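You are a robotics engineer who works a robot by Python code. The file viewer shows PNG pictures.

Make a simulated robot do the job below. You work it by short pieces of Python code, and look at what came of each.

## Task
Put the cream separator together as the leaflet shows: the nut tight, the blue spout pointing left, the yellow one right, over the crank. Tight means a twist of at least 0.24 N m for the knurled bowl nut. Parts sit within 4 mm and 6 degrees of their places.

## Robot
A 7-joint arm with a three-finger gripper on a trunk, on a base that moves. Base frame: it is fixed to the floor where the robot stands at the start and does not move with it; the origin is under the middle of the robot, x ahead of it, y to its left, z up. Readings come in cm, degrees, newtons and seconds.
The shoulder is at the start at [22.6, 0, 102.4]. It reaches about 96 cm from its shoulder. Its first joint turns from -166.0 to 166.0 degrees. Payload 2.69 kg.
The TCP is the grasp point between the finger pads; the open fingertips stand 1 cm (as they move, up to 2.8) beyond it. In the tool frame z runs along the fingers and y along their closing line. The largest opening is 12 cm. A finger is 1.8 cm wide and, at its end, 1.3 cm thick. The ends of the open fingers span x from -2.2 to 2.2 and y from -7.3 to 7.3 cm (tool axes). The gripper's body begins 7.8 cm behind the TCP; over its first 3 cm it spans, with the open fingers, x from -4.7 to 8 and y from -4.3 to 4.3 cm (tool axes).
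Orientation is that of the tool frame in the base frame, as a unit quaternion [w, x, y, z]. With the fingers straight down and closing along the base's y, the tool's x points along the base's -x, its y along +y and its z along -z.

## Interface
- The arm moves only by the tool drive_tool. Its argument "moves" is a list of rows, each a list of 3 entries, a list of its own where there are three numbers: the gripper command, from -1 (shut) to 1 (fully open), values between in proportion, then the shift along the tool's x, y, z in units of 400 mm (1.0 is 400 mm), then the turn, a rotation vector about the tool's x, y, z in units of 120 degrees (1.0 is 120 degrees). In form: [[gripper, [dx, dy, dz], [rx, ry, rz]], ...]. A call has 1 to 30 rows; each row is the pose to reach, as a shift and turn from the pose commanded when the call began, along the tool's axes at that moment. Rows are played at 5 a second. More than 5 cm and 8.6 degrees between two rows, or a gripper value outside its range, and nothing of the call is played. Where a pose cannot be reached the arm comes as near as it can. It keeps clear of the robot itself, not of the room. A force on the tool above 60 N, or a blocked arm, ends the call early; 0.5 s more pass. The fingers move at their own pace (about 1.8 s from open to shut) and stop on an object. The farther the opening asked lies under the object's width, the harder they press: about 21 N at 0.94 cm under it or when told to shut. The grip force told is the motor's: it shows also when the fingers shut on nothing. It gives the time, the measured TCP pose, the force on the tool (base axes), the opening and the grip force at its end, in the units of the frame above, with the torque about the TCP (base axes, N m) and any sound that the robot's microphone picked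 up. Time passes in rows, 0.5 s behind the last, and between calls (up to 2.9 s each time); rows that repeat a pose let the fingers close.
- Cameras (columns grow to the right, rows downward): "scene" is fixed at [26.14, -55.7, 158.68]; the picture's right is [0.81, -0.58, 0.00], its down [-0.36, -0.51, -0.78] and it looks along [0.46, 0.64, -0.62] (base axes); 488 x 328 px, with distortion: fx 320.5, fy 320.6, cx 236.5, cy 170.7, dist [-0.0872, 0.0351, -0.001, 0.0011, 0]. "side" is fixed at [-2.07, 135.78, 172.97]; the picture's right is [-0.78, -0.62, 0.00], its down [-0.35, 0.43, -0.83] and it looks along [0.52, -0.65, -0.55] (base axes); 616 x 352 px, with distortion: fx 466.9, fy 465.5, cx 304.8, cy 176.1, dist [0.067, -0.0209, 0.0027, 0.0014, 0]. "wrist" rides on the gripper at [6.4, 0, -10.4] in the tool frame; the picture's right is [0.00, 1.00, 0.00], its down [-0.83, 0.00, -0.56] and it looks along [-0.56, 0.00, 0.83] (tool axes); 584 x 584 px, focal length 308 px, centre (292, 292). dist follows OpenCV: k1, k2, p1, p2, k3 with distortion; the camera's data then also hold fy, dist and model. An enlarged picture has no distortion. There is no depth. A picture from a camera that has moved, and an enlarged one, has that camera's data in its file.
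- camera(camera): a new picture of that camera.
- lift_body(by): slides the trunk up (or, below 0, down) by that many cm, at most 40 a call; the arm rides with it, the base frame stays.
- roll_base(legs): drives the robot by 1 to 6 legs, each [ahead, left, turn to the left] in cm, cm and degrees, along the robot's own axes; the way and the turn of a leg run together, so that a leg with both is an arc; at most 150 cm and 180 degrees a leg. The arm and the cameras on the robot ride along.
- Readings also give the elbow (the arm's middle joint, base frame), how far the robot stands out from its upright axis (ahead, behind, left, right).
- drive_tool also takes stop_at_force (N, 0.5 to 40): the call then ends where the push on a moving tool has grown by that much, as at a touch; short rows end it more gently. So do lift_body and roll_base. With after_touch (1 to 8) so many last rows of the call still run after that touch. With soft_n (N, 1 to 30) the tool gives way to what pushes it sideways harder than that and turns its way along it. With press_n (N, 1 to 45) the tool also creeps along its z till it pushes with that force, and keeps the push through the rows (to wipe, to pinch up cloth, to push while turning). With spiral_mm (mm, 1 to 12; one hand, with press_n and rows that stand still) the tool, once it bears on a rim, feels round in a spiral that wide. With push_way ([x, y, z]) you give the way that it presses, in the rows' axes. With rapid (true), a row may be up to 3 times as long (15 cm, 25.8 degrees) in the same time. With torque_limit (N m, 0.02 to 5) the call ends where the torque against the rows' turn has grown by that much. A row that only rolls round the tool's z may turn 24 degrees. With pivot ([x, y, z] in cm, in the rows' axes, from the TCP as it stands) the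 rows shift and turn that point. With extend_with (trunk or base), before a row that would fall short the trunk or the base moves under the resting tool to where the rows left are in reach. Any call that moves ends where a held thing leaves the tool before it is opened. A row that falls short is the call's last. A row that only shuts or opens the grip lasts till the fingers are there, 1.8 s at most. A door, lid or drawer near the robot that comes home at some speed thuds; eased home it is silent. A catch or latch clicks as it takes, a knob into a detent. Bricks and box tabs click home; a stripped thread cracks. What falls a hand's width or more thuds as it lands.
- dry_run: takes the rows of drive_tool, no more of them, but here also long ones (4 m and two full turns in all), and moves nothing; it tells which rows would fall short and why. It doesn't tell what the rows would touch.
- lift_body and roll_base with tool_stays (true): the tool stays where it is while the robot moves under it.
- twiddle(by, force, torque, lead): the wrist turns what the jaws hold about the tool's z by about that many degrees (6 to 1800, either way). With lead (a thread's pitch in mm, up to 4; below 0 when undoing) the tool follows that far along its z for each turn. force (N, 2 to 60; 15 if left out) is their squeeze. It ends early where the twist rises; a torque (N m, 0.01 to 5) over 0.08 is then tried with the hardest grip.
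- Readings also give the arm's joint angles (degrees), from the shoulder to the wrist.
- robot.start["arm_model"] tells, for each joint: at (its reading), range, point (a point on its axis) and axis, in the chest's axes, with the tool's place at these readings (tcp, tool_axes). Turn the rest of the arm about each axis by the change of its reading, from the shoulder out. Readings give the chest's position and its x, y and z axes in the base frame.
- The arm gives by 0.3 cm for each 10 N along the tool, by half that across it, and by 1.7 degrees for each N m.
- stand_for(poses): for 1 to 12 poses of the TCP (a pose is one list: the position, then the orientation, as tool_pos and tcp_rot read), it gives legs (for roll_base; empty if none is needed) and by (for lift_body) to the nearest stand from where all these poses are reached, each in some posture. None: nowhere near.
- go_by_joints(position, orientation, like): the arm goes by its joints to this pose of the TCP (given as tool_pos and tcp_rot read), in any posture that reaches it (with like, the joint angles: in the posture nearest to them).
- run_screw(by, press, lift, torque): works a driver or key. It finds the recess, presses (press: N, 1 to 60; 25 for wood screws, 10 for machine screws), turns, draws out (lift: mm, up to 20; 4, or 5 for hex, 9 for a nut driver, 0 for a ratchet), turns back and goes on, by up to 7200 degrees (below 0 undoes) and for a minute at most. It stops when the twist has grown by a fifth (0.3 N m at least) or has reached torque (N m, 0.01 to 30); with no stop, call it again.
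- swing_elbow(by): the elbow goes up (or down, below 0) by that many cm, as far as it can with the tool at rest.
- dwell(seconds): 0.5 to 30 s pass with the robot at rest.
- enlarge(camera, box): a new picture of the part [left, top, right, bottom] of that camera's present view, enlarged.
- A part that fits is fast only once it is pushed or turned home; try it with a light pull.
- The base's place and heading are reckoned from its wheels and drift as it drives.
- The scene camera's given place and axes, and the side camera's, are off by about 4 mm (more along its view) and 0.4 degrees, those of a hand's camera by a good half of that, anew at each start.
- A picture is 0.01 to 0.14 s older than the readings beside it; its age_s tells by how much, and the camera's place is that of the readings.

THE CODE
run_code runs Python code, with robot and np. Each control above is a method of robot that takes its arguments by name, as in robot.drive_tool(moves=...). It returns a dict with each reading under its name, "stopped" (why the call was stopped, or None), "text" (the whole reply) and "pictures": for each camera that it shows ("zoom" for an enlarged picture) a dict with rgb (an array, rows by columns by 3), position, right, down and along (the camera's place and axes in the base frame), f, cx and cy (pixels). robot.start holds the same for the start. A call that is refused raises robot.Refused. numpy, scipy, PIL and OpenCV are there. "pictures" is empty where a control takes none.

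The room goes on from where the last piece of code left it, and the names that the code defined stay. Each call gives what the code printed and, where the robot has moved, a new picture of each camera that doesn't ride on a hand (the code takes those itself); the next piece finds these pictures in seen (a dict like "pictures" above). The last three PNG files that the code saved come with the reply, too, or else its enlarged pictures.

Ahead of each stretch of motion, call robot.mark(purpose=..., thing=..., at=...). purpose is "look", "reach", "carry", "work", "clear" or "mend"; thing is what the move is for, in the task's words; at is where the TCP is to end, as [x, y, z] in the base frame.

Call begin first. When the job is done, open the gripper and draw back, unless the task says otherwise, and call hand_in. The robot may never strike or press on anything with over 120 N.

Request:
begin()

```text
The code runs in /workdir/runs/start0.
time: 0.0
tool_pos: [42.43, -24.52, 100.05]
tcp_rot: [0.0, -0.001, 1.0, 0.0]
wrist_force: [0.0, -0.7, -0.6]
ft_torque: [0.03, -0.01, 0.01]
opening: 12.01
finger_force: 0.0
joint angles: [117.3, 101.4, -57.8, 127.9, 119.9, -106.9, 18.4]
elbow: [9.16, -32.41, 111.26]
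trunk travel left (down, up): [-60.1, 1.2]
robot x, y, heading: [0.21, 0.01, -0.2]
stands out: [47.1, 30.6, 30.6, 39.6]
chest position: [12.63, -0.05, 102.5]
chest axes: [[1.0, 0.0, 0.0], [0.0, 1.0, 0.0], [0.0, 0.0, 1.0]]
at 0 s; pictures: scene, side
```

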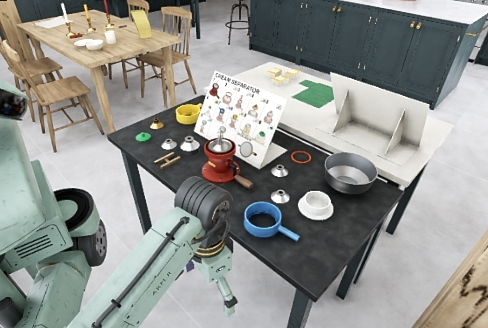

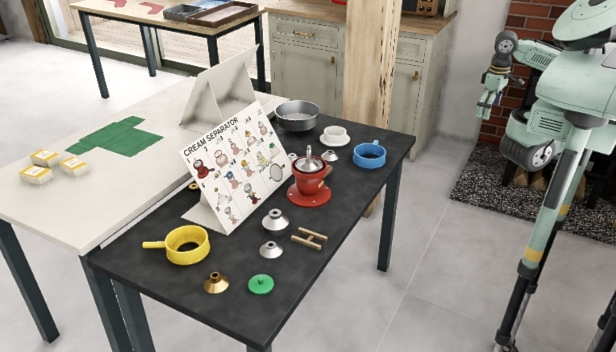

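```python
print(robot.start.keys())
print(robot.start['arm_model'])
r=robot.enlarge(camera='scene',box=[190,65,295,170])
print(r['text']); print(r['pictures']['zoom']['rgb'].shape)
r=robot.enlarge(camera='side',box=[175,95,305,240])
```

```text
dict_keys(['stopped', 'text', 'time', 'tool_pos', 'tcp_rot', 'wrist_force', 'ft_torque', 'opening', 'finger_force', 'joint angles', 'elbow', 'trunk travel left (down, up)', 'robot x, y, heading', 'stands out', 'chest position', 'chest axes', 'pictures', 'arm_model'])
{'at': [117.29, 101.37, -57.82, 127.86, 119.88, -106.93, 18.43], 'range': [[-164.0, 164.0], [-66.0, 124.0], [-147.0, 147.0], [2.0, 147.0], [-164.0, 164.0], [-115.0, 115.0], [-172.0, 172.0]], 'point': [[10.0, 0.0, 10.0], [10.0, 0.0, 0.0], [5.15, -9.41, 2.13], [-3.36, -32.41, 8.94], [7.58, -31.99, 13.97], [29.8, -24.6, 21.11], [29.8, -24.6, 14.11]], 'axis': [[0.0, 0.0, -1.0], [-0.8887, 0.4585, 0.0], [-0.4495, -0.8713, 0.1971], [-0.3969, 0.3925, 0.8297], [0.9077, 0.302, 0.2913], [0.3158, -0.9488, -0.0006], [0.0, 0.0006, -1.0]], 'slides': [False, False, False, False, False, False, False], 'tcp': [29.8, -24.59, -2.43], 'tool_axes': [[-1.0, 0.0003, 0.0], [0.0003, 1.0, 0.0006], [0.0, 0.0006, -1.0]]}
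3.09 times; it has an f, cx and cy of its own
(327, 488, 3)
at 0 s; pictures: 002_zoom.png, 003_zoom.png
```

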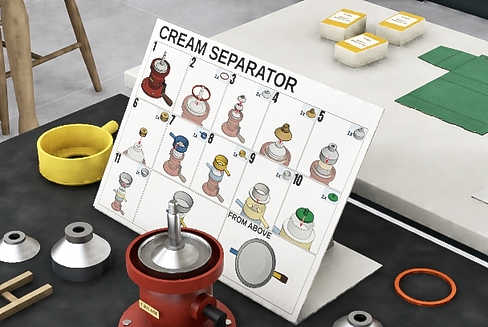

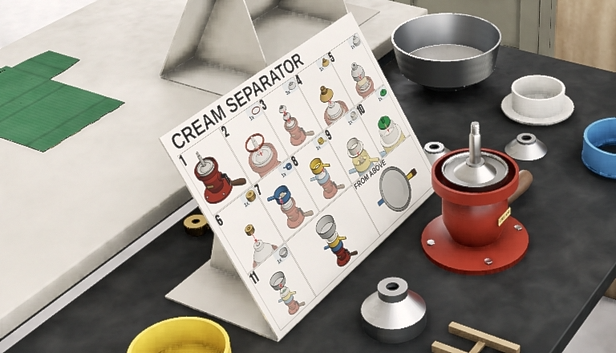

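```python
from PIL import Image
import cv2
def save(rgb,name,scale=1):
    im=Image.fromarray(np.asarray(rgb).astype(np.uint8))
    if scale!=1: im=im.resize((int(im.width*scale),int(im.height*scale)),Image.LANCZOS)
    im.save(name)
def zoom(cam,box,name=None,scale=2):
    r=robot.enlarge(camera=cam,box=box); p=r['pictures']['zoom']
    if name: save(p['rgb'],name,scale)
    return p
a=zoom('scene',[203,72,263,112],'a.png',2.5)
b=zoom('scene',[235,85,295,125],'b.png',2.5)
c=zoom('scene',[192,97,252,137],'c.png',2.5)
print({k:v for k,v in a.items() if k!='rgb'})
```

```text
{'position': array([ 26.14, -55.7 , 158.68]), 'right': array([ 0.8121, -0.5836,  0.    ]), 'down': array([-0.3636, -0.506 , -0.7822]), 'along': array([ 0.4564,  0.6352, -0.6231]), 'f': 2583.6, 'cx': 273.0, 'cy': 801.6, 'age_s': 0.051}
at 0 s; pictures: a.png, b.png, c.png
```

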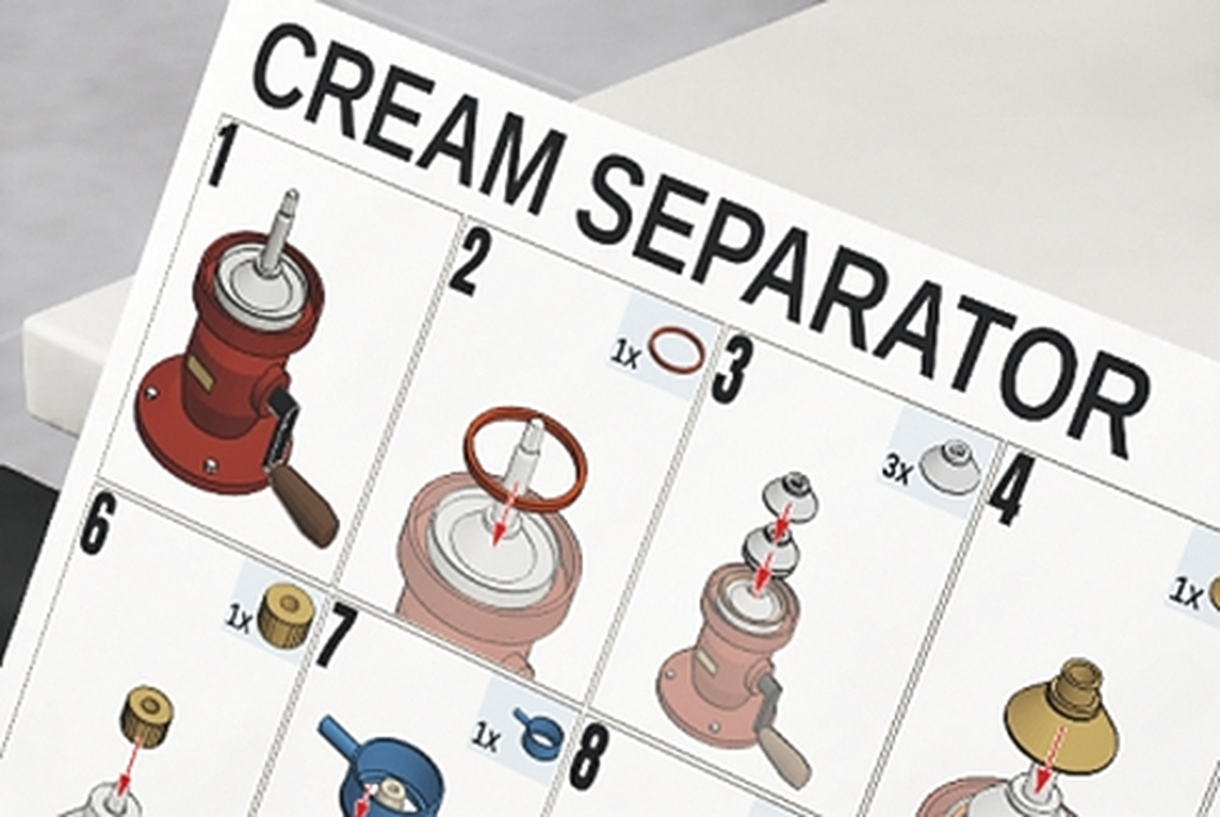

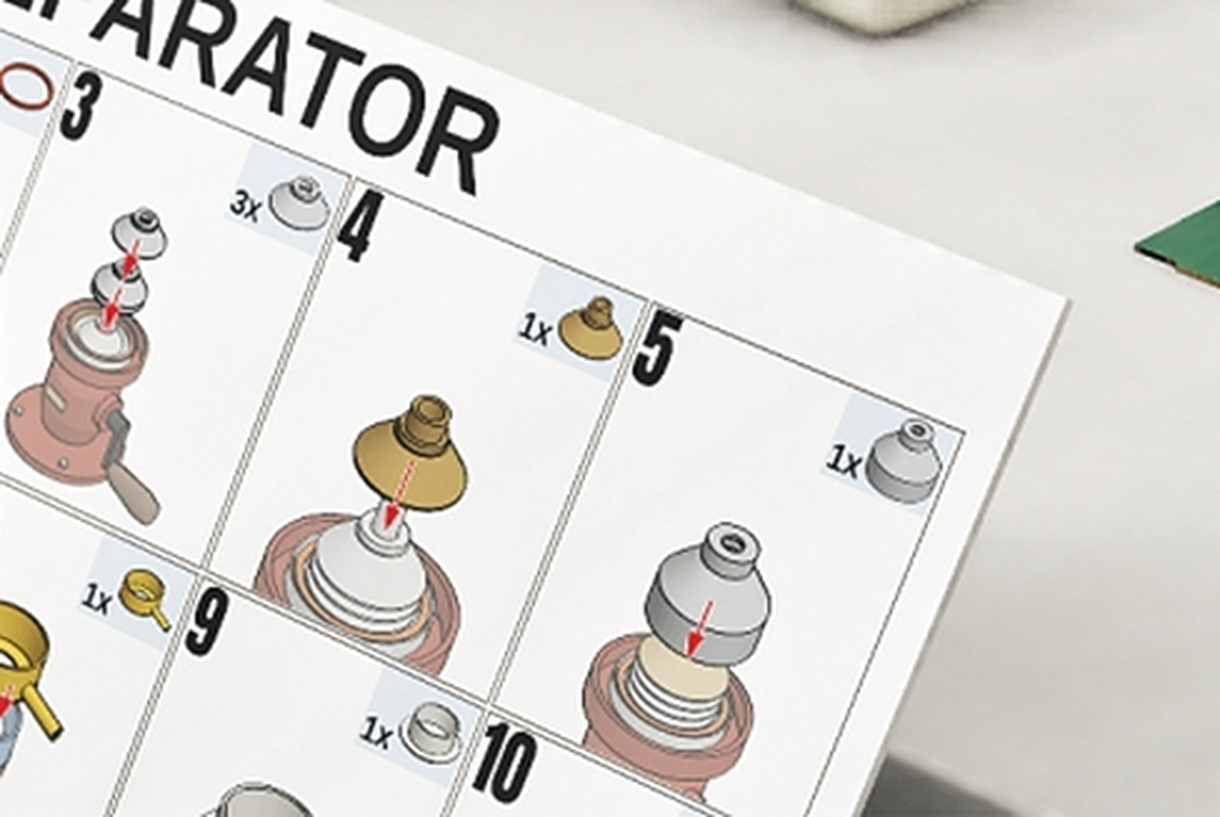

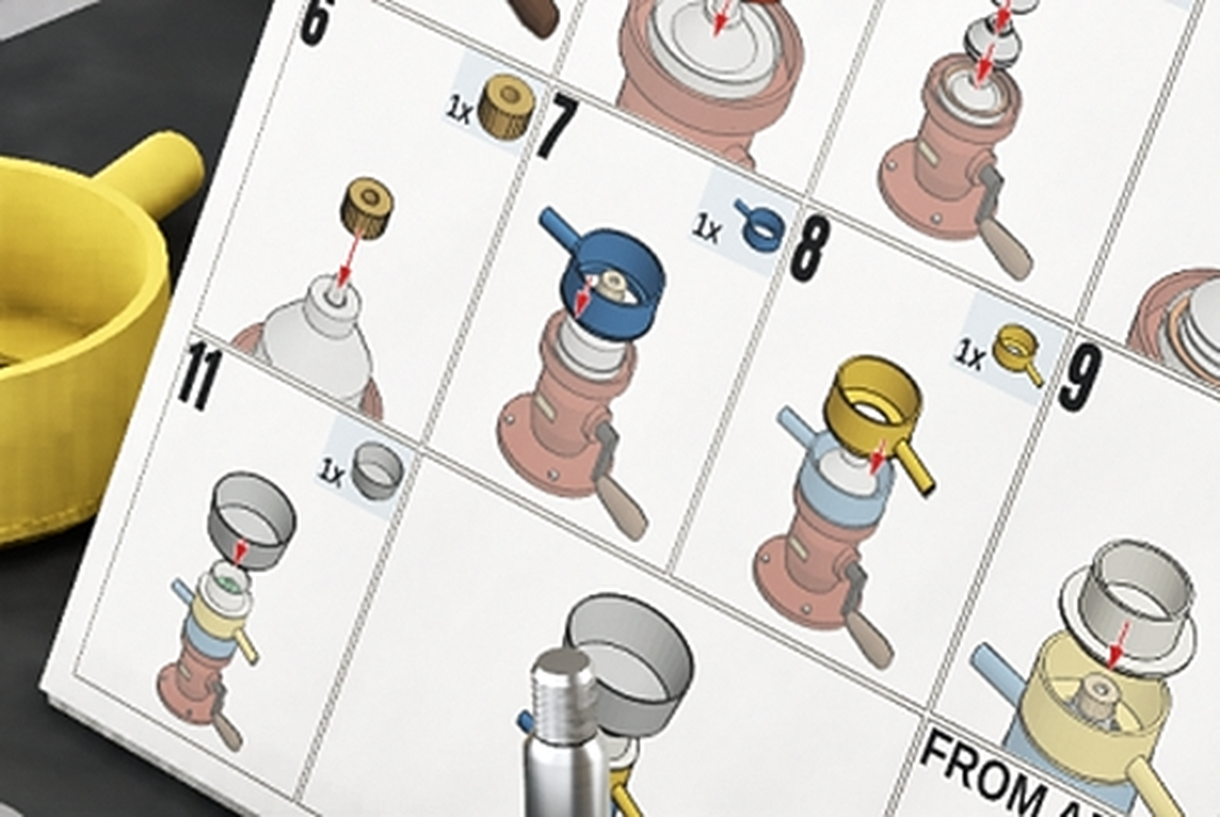

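```python
a=zoom('scene',[225,115,285,170],'a.png',2.5)
b=zoom('scene',[125,95,245,185],'b.png',2.5)
c=zoom('scene',[235,135,385,245],'c.png',2.5)
```

```text
at 0 s; pictures: a.png, b.png, c.png
```

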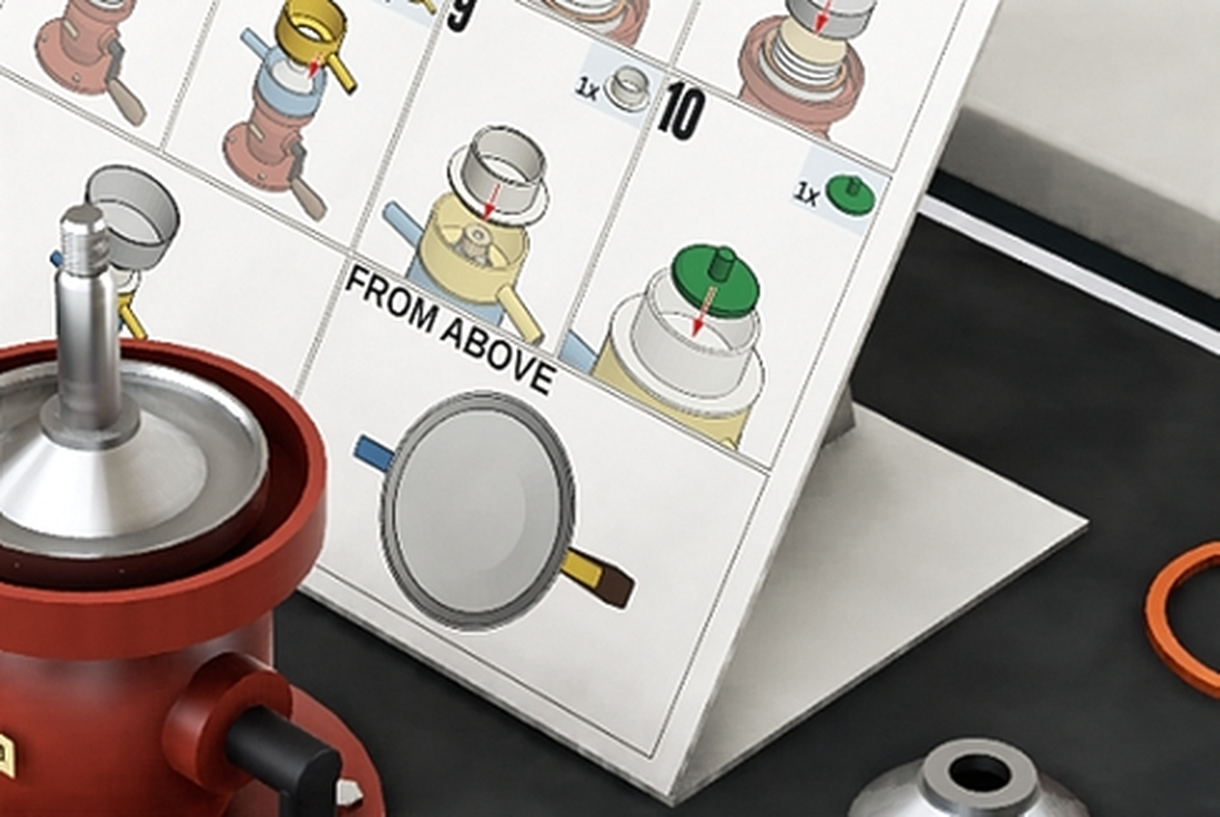

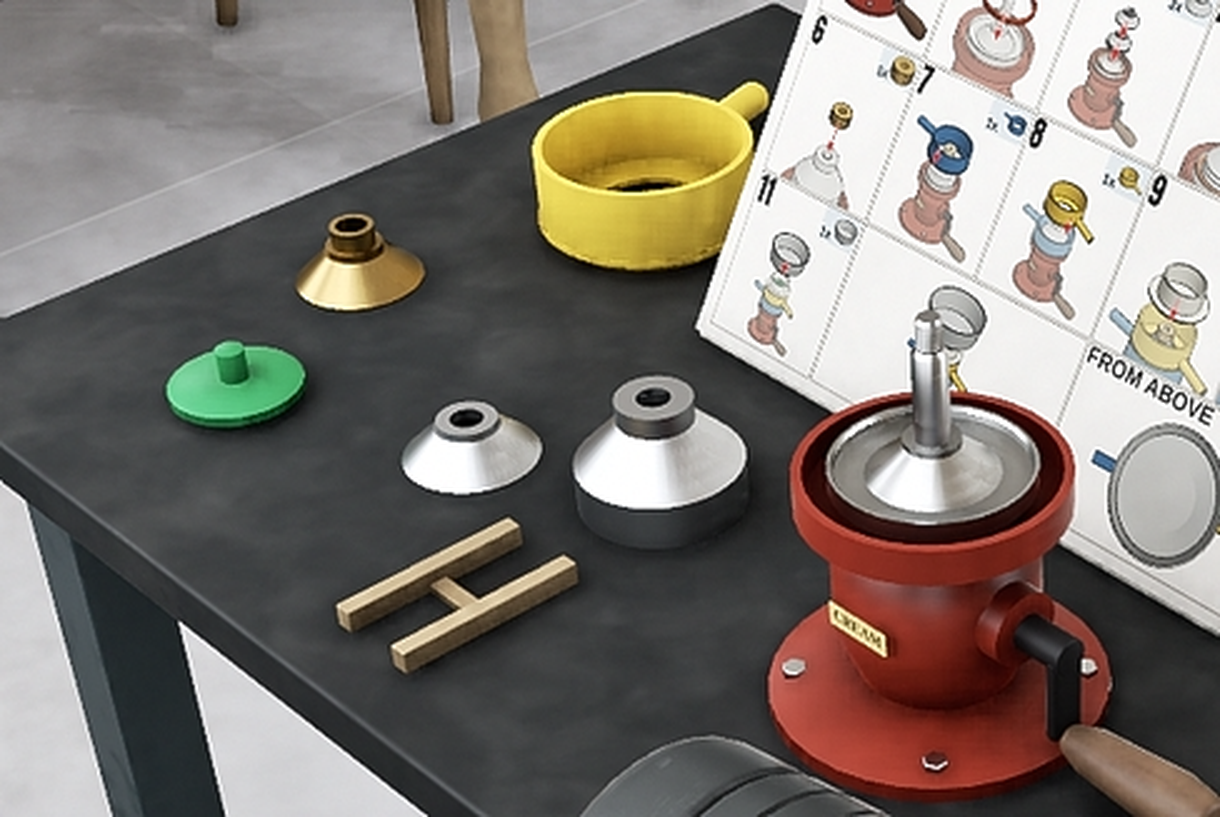

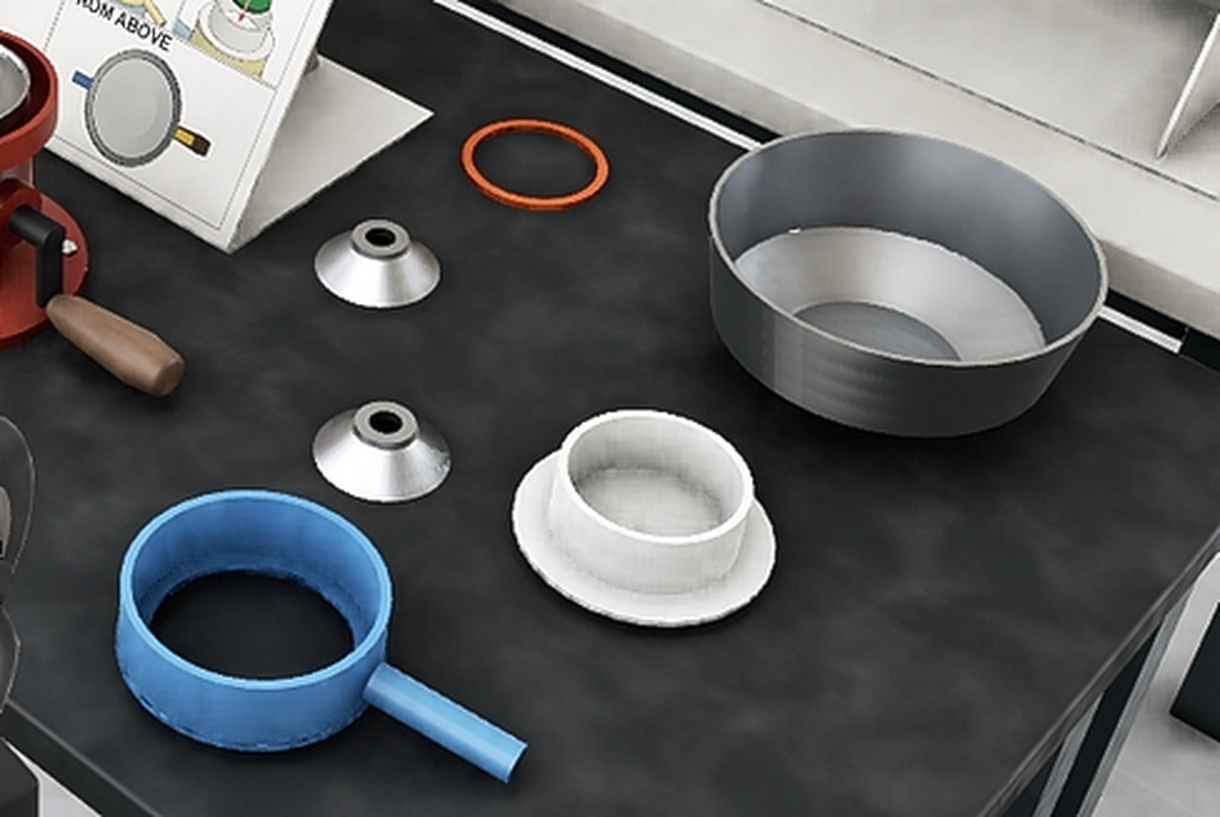

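```python
a=zoom('side',[130,195,340,310],'a.png',2)
b=zoom('side',[260,90,400,215],'b.png',2)
c=zoom('side',[160,160,240,210],'c.png',2)
```

```text
at 0 s; pictures: a.png, b.png, c.png
```

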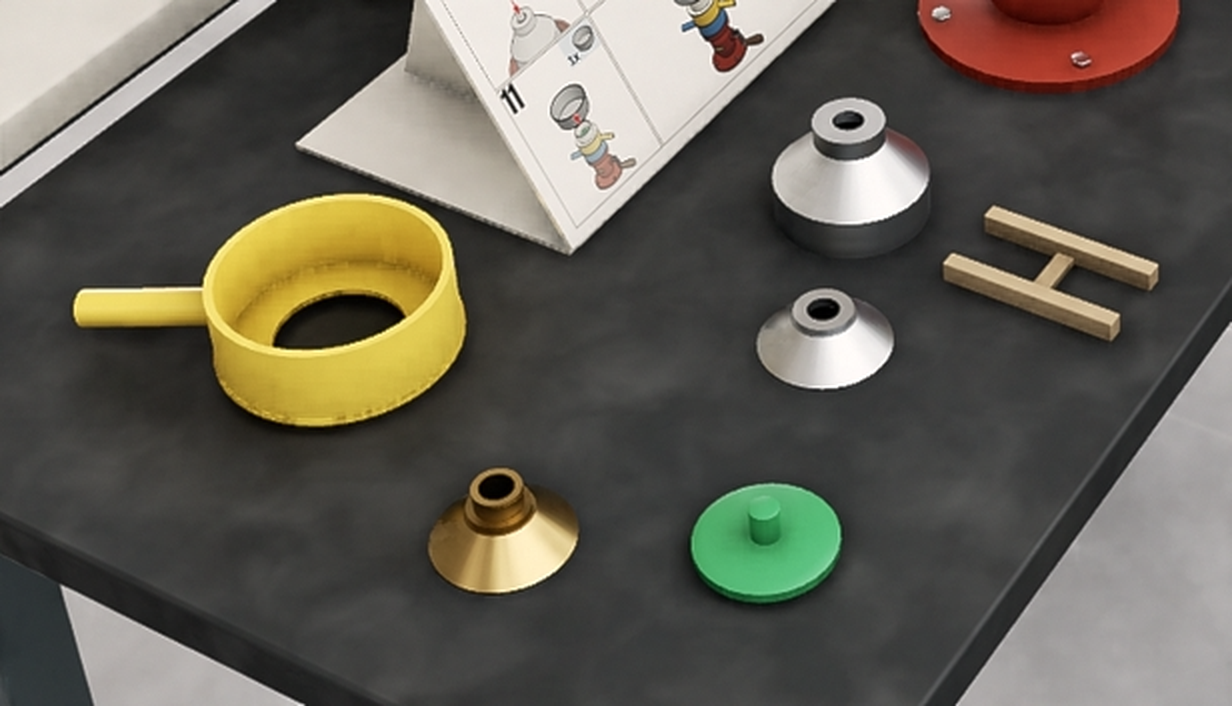

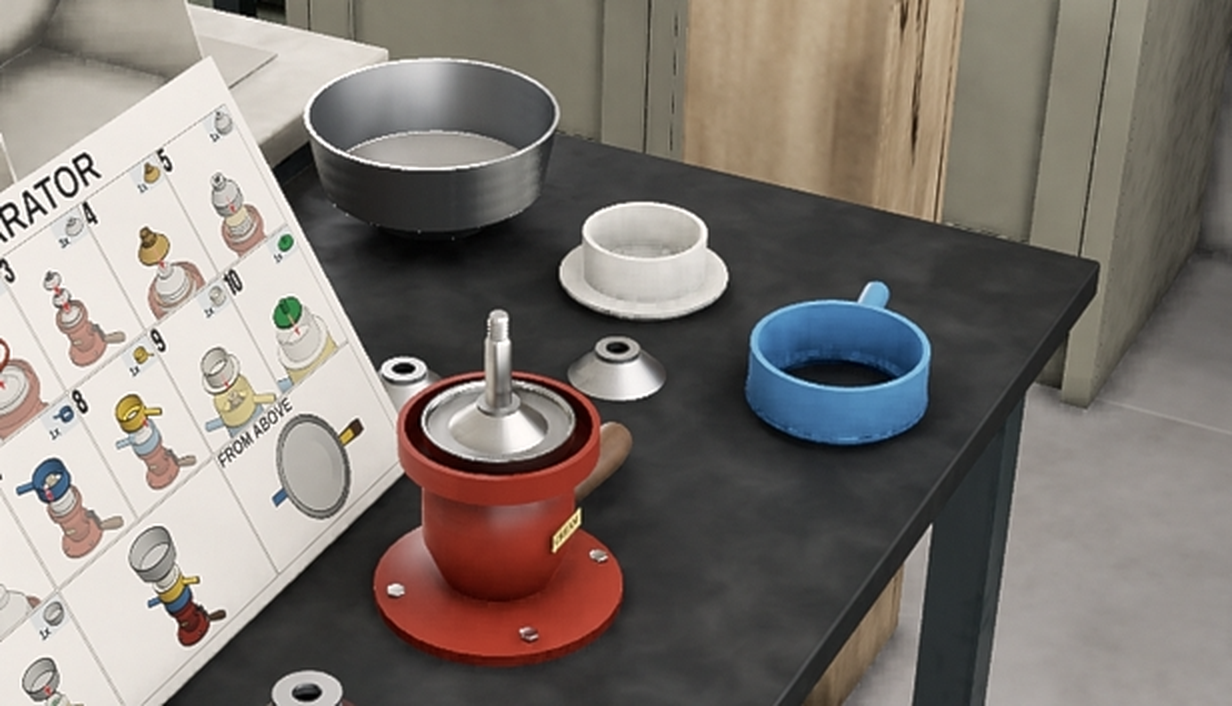

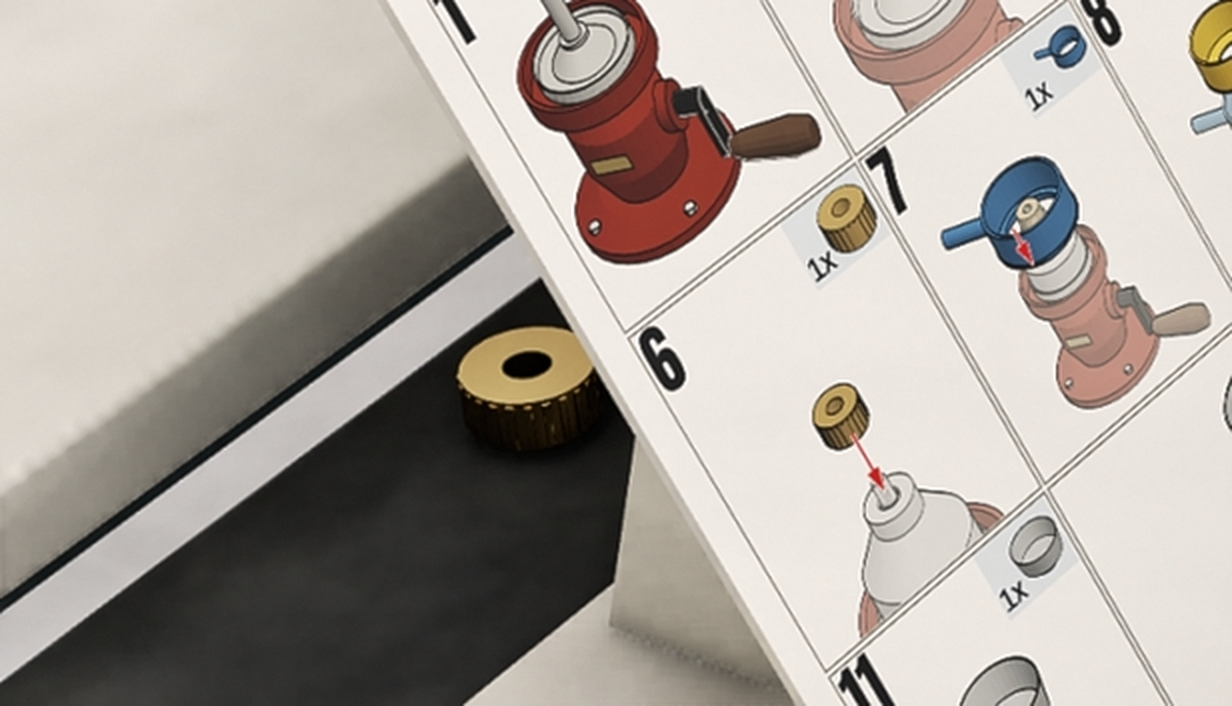

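```python
def ray(p,u,v):
    d=np.array(p['along'])+np.array(p['right'])*(u-p['cx'])/p['f']+np.array(p['down'])*(v-p['cy'])/p.get('fy',p['f'])
    return np.array(p['position'],float),d/np.linalg.norm(d)
def proj(p,X):
    X=np.atleast_2d(X)-np.array(p['position'])
    z=X@np.array(p['along'])
    return np.stack([p['cx']+p['f']*(X@np.array(p['right']))/z,p['cy']+p.get('fy',p['f'])*(X@np.array(p['down']))/z],-1)
def tri(*rays):
    A=np.zeros((3,3));b=np.zeros(3)
    for o,d in rays:
        M=np.eye(3)-np.outer(d,d);A+=M;b+=M@o
    X=np.linalg.solve(A,b)
    return X,[np.linalg.norm(np.cross(X-o,d)) for o,d in rays]
def onz(p,u,v,z):
    o,d=ray(p,u,v);return o+d*(z-o[2])/d[2]
sb=zoom('scene',[125,95,245,185]);sc=zoom('scene',[235,135,385,245])
da=zoom('side',[130,195,340,310]);db=zoom('side',[260,90,400,215]);dc=zoom('side',[160,160,240,210])
def T(name,p1,uv1,s1,p2,uv2,s2):
    X,e=tri(ray(p1,uv1[0]/s1,uv1[1]/s1),ray(p2,uv2[0]/s2,uv2[1]/s2));print(name,X.round(2),np.round(e,2));return X
T('spindle top',sb,(929,316),2.5,db,(498,314),2)
T('hood top',sb,(653,397),2.5,da,(849,120),2)
T('discA top',sb,(467,417),2.5,da,(824,308),2)
T('brass top',sb,(351,224),2.5,da,(496,485),2)
T('green top',sb,(230,349),2.5,da,(764,507),2)
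T('discB top',sc,(385,422),2.5,db,(617,347),2)
T('discC top',sc,(380,236),2.5,db,(403,367),2)
T('white top',sc,(657,475),2.5,db,(645,230),2)
T('blue top',sc,(255,588),2.5,db,(840,343),2)
T('bowl top',sc,(908,245),2.5,db,(432,113),2)
T('yellow top',sb,(643,143),2.5,da,(329,275),2)
T('leaf corner L',sb,(697,332),2.5,da,(571,253),2)
T('bolt',sb,(793,666),2.5,db,(528,633),2)
T('bolt2',sb,(934,762),2.5,db,(598,554),2)
T('H',sb,(343,607),2.5,da,(1115,317),2)
```

```text
spindle top [80.45 30.79 96.73] [0.31 0.31]
hood top [77.55 51.52 82.99] [0.39 0.39]
discA top [71.51 60.43 79.4 ] [0.42 0.42]
brass top [74.29 79.81 80.57] [0.42 0.42]
green top [64.17 72.65 79.88] [0.43 0.43]
discB top [89.75  5.32 79.26] [0.23 0.23]
discC top [99.67 16.81 79.31] [0.24 0.24]
white top [96.   -6.69 81.44] [0.22 0.22]
blue top [75.76 -1.32 81.62] [0.18 0.18]
bowl top [114.96  -5.14  85.77] [0.12 0.12]
yellow top [90.43 76.06 82.03] [0.48 0.48]
leaf corner L [86.49 63.86 77.28] [0.41 0.41]
bolt [74.96 34.76 78.42] [0.33 0.33]
bolt2 [76.52 25.49 78.39] [0.26 0.26]
H [60.31 50.87 78.31] [0.38 0.38]
at 0 s; pictures: 015_zoom.png, 016_zoom.png, 017_zoom.png
```

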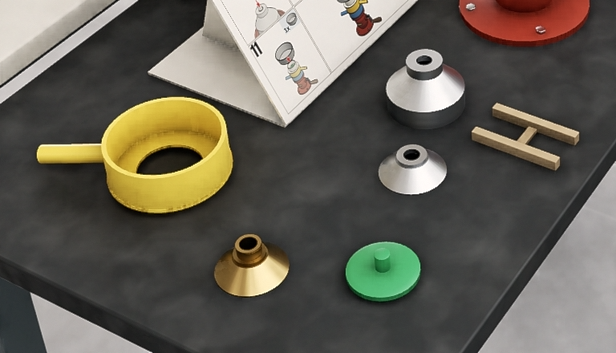

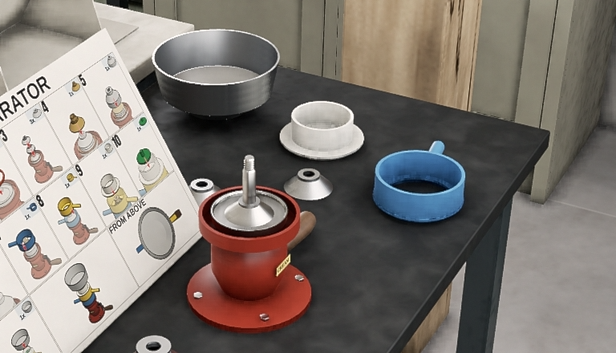

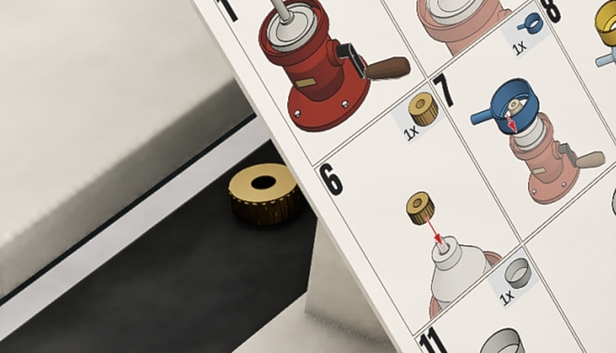

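```python
S=zoom('scene',[90,50,460,310]);D=zoom('side',[60,80,440,350])
def ortho(p,z,x0,x1,y0,y1,k=8,grid=10):
    xs=np.arange(x1,x0,-1/k);ys=np.arange(y1,y0,-1/k)
    Y,X=np.meshgrid(ys,xs)
    uv=proj(p,np.stack([X.ravel(),Y.ravel(),np.full(X.size,z)],-1)).reshape(X.shape+(2,)).astype(np.float32)
    im=cv2.remap(np.ascontiguousarray(p['rgb']),uv[...,0]-.5,uv[...,1]-.5,cv2.INTER_CUBIC)
    if grid:
        ov=im.copy()
        for x in np.arange(np.ceil(x0/grid)*grid,x1,grid):
            r=int((x1-x)*k);cv2.line(ov,(0,r),(im.shape[1],r),(0,255,255),1);cv2.putText(ov,'%g'%x,(2,r-2),0,.45,(0,255,255),1);cv2.putText(im,'%g'%x,(2,r-2),0,.45,(0,255,255),1)
        for y in np.arange(np.ceil(y0/grid)*grid,y1,grid):
            c=int((y1-y)*k);cv2.line(ov,(c,0),(c,im.shape[0]),(0,255,255),1);cv2.putText(ov,'%g'%y,(c+2,12),0,.45,(0,255,255),1);cv2.putText(im,'%g'%y,(c+2,12),0,.45,(0,255,255),1)
        im=cv2.addWeighted(im,.65,ov,.35,0)
    return im
save(ortho(S,77.2,40,145,-45,110,7),'a.png');save(ortho(D,77.2,40,145,-45,110,7),'b.png')
F=zoom('side',[0,0,616,352]);save(F['rgb'],'c.png',2)
print(onz(dc,527/2,365/2,79.4))
```

```text
[112.58297965  54.79125157  79.4       ]
at 0 s; pictures: a.png, b.png, c.png
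```

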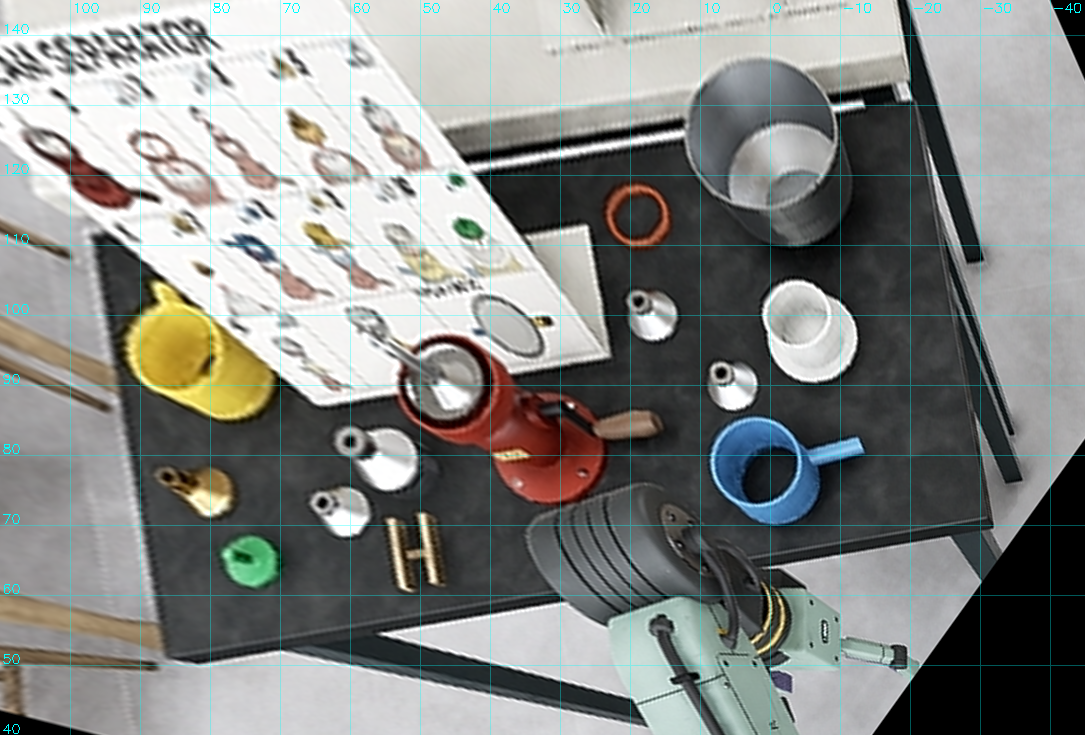

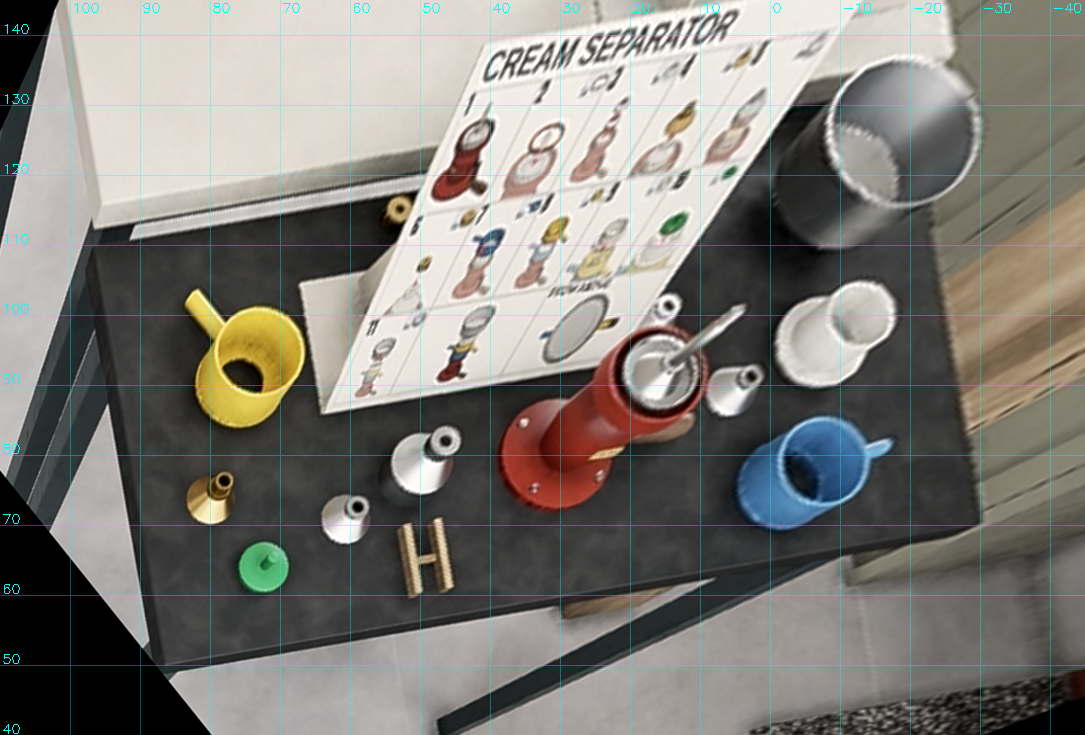

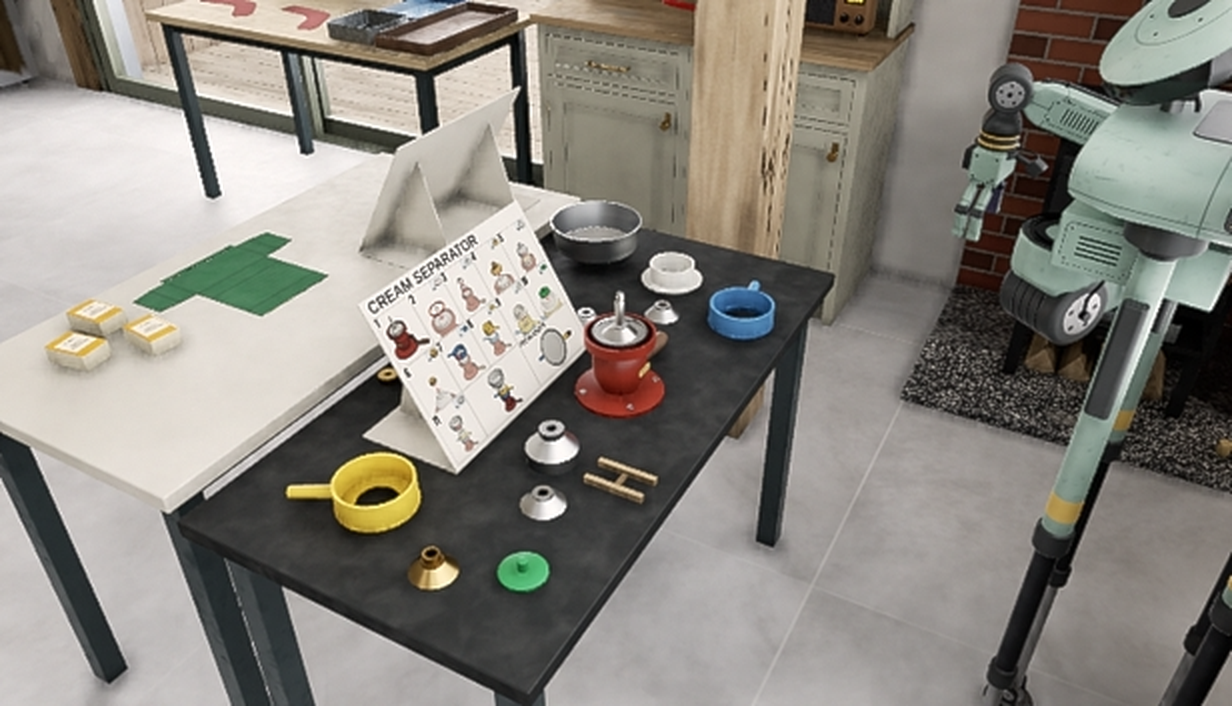

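```python
L1=zoom('scene',[190,65,295,170]);L2=zoom('side',[175,95,305,240])
TL=T('TL',L1,(158,18),1,L2,(159,136),1)
TR=T('TR',L1,(384,109),1,L2,(380,14),1)
BL=T('BL',L1,(94,206),1,L2,(278,341),1)
BR=onz(L1,296,324,77.3);print(BR, np.linalg.norm(TR-TL),np.linalg.norm(TL-BL))
def rect_leaf(ps,k=36):
    W=np.linalg.norm(TR-TL);H=np.linalg.norm(BL-TL)
    u=(TR-TL)/W;v=(BL-TL)/H
    A,B=np.meshgrid(np.arange(-1,W+1,1/k),np.arange(-1,H+1,1/k))
    X=TL+A[...,None]*u+B[...,None]*v
    out=np.zeros(A.shape+(3,),np.uint8)
    for p in ps:
        uv=proj(p,X.reshape(-1,3)).reshape(A.shape+(2,)).astype(np.float32)
        h,w=p['rgb'].shape[:2]
        m=(uv[...,0]>3)&(uv[...,0]<w-3)&(uv[...,1]>3)&(uv[...,1]<h-3)
        im=cv2.remap(np.ascontiguousarray(p['rgb']),uv[...,0]-.5,uv[...,1]-.5,cv2.INTER_CUBIC)
        out[m]=im[m]
    return out
ps=[zoom('scene',[x,y,x+54,y+36]) for x in (188,238) for y in (66,90,115,138)]
LF=rect_leaf(ps);save(LF,'a.png')
```

```text
TL [101.32  66.19 103.35] [0.3 0.3]
TR [105.32  22.62 103.86] [1.32 1.32]
BL [86.56 63.92 77.33] [0.46 0.46]
[94.0626752  22.72980542 77.3       ] 43.763367963317904 30.001294063279275
at 0 s; pictures: a.png
```

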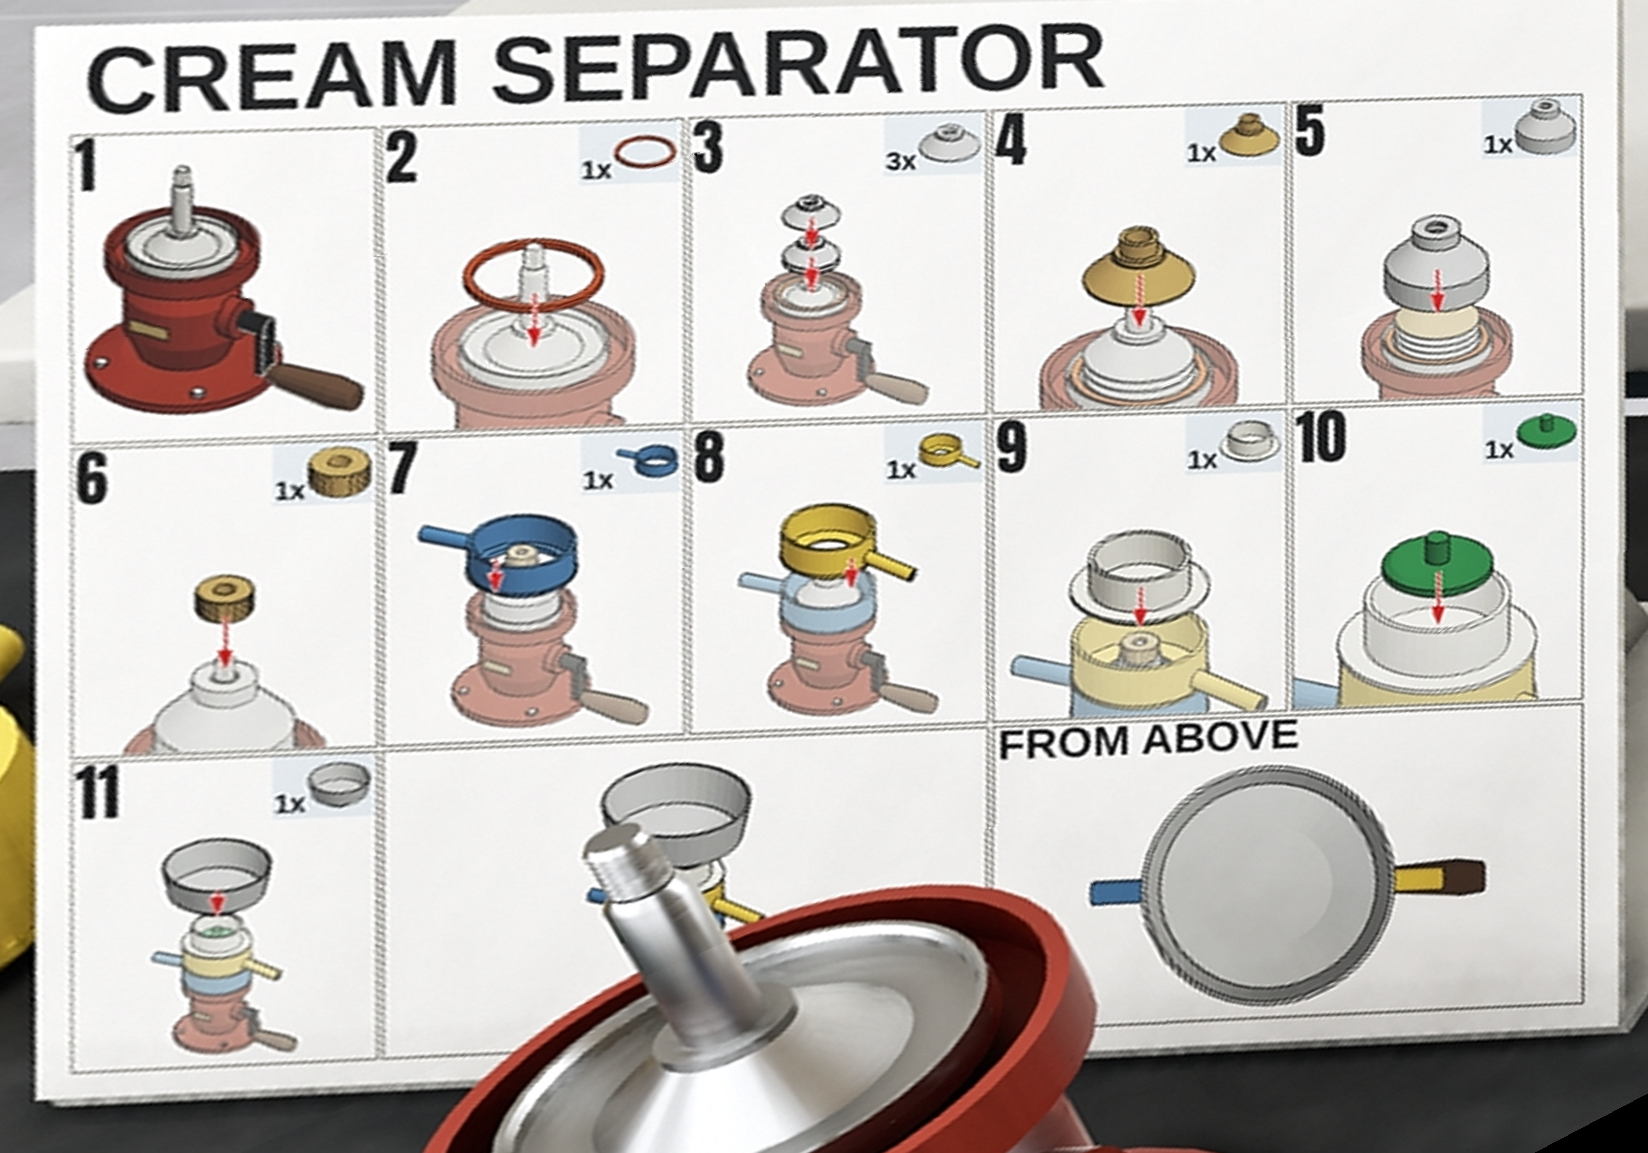

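```python
TR=TL+(BR-BL)
w=robot.camera(camera='wrist');W0=w['pictures']['wrist'];print({k:v for k,v in W0.items() if k!='rgb'});save(W0['rgb'],'a.png',1.5)
g=zoom('scene',[170,225,270,325],'b.png',2)
g2=zoom('side',[440,0,616,200],'c.png',2)
S0=zoom('scene',[0,0,488,328])
```

```text
{'position': array([ 36.17, -24.66, 110.57]), 'right': array([-5.2e-03,  1.0e+00, -4.0e-04]), 'down': array([0.8312, 0.0046, 0.5559]), 'along': array([ 0.5559,  0.0026, -0.8312]), 'f': 308.4, 'cx': 292.0, 'cy': 292.0, 'age_s': 0.036}
at 0 s; pictures: a.png, b.png, c.png
```

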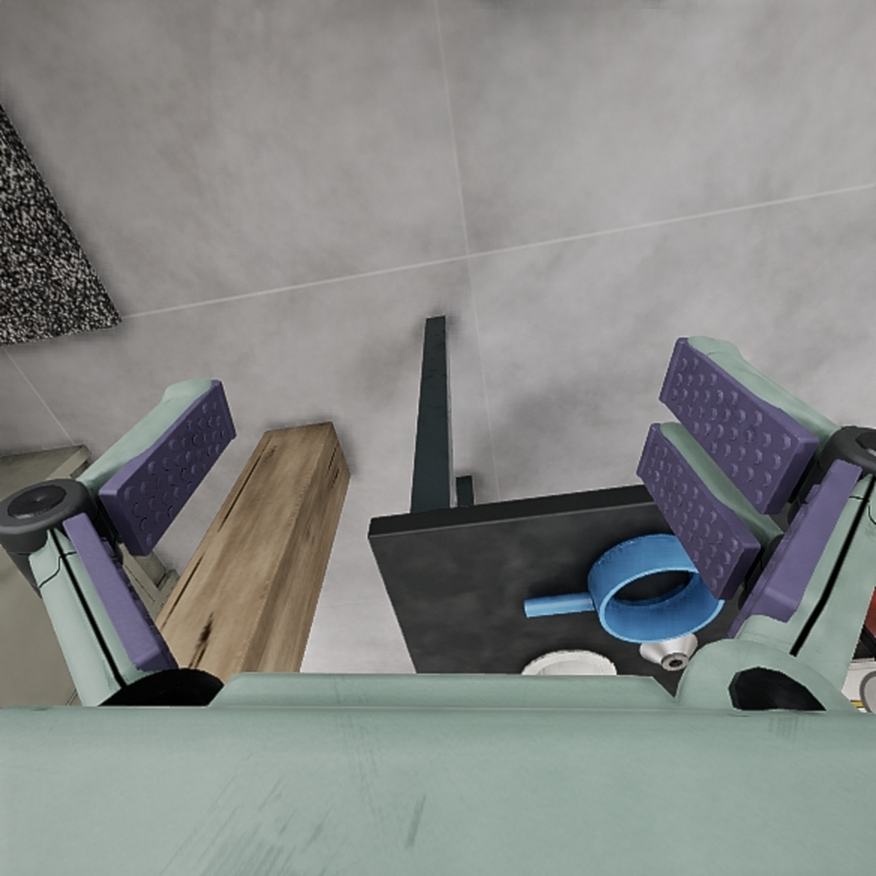

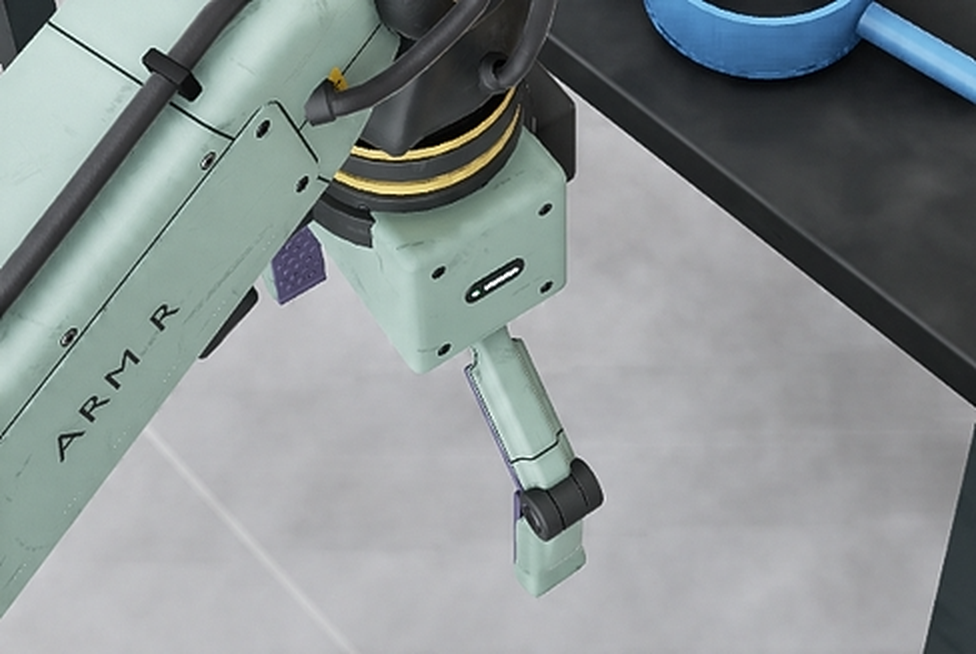

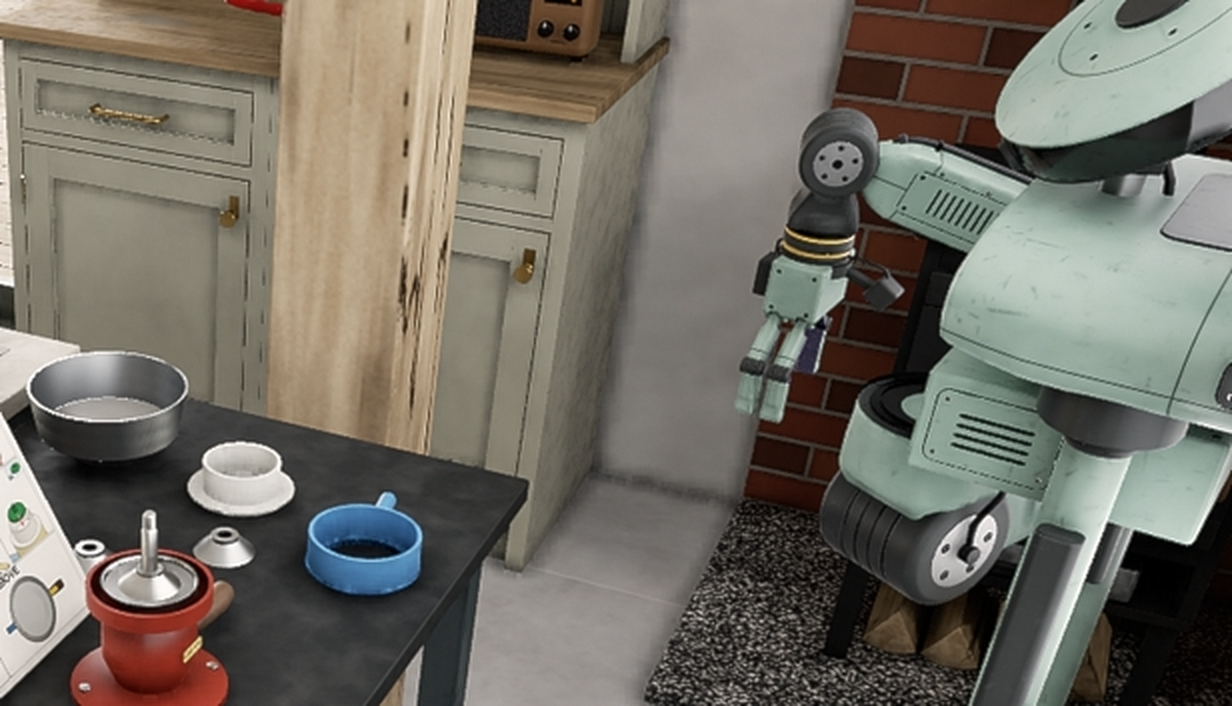

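```python
save(ortho(S0,0,-50,260,-100,330,2.5,50),'a.png');save(ortho(F,0,-50,260,-150,200,2.5,50),'b.png');save(S0['rgb'],'c.png',2.5)
```

```text
at 0 s; pictures: a.png, b.png, c.png
```

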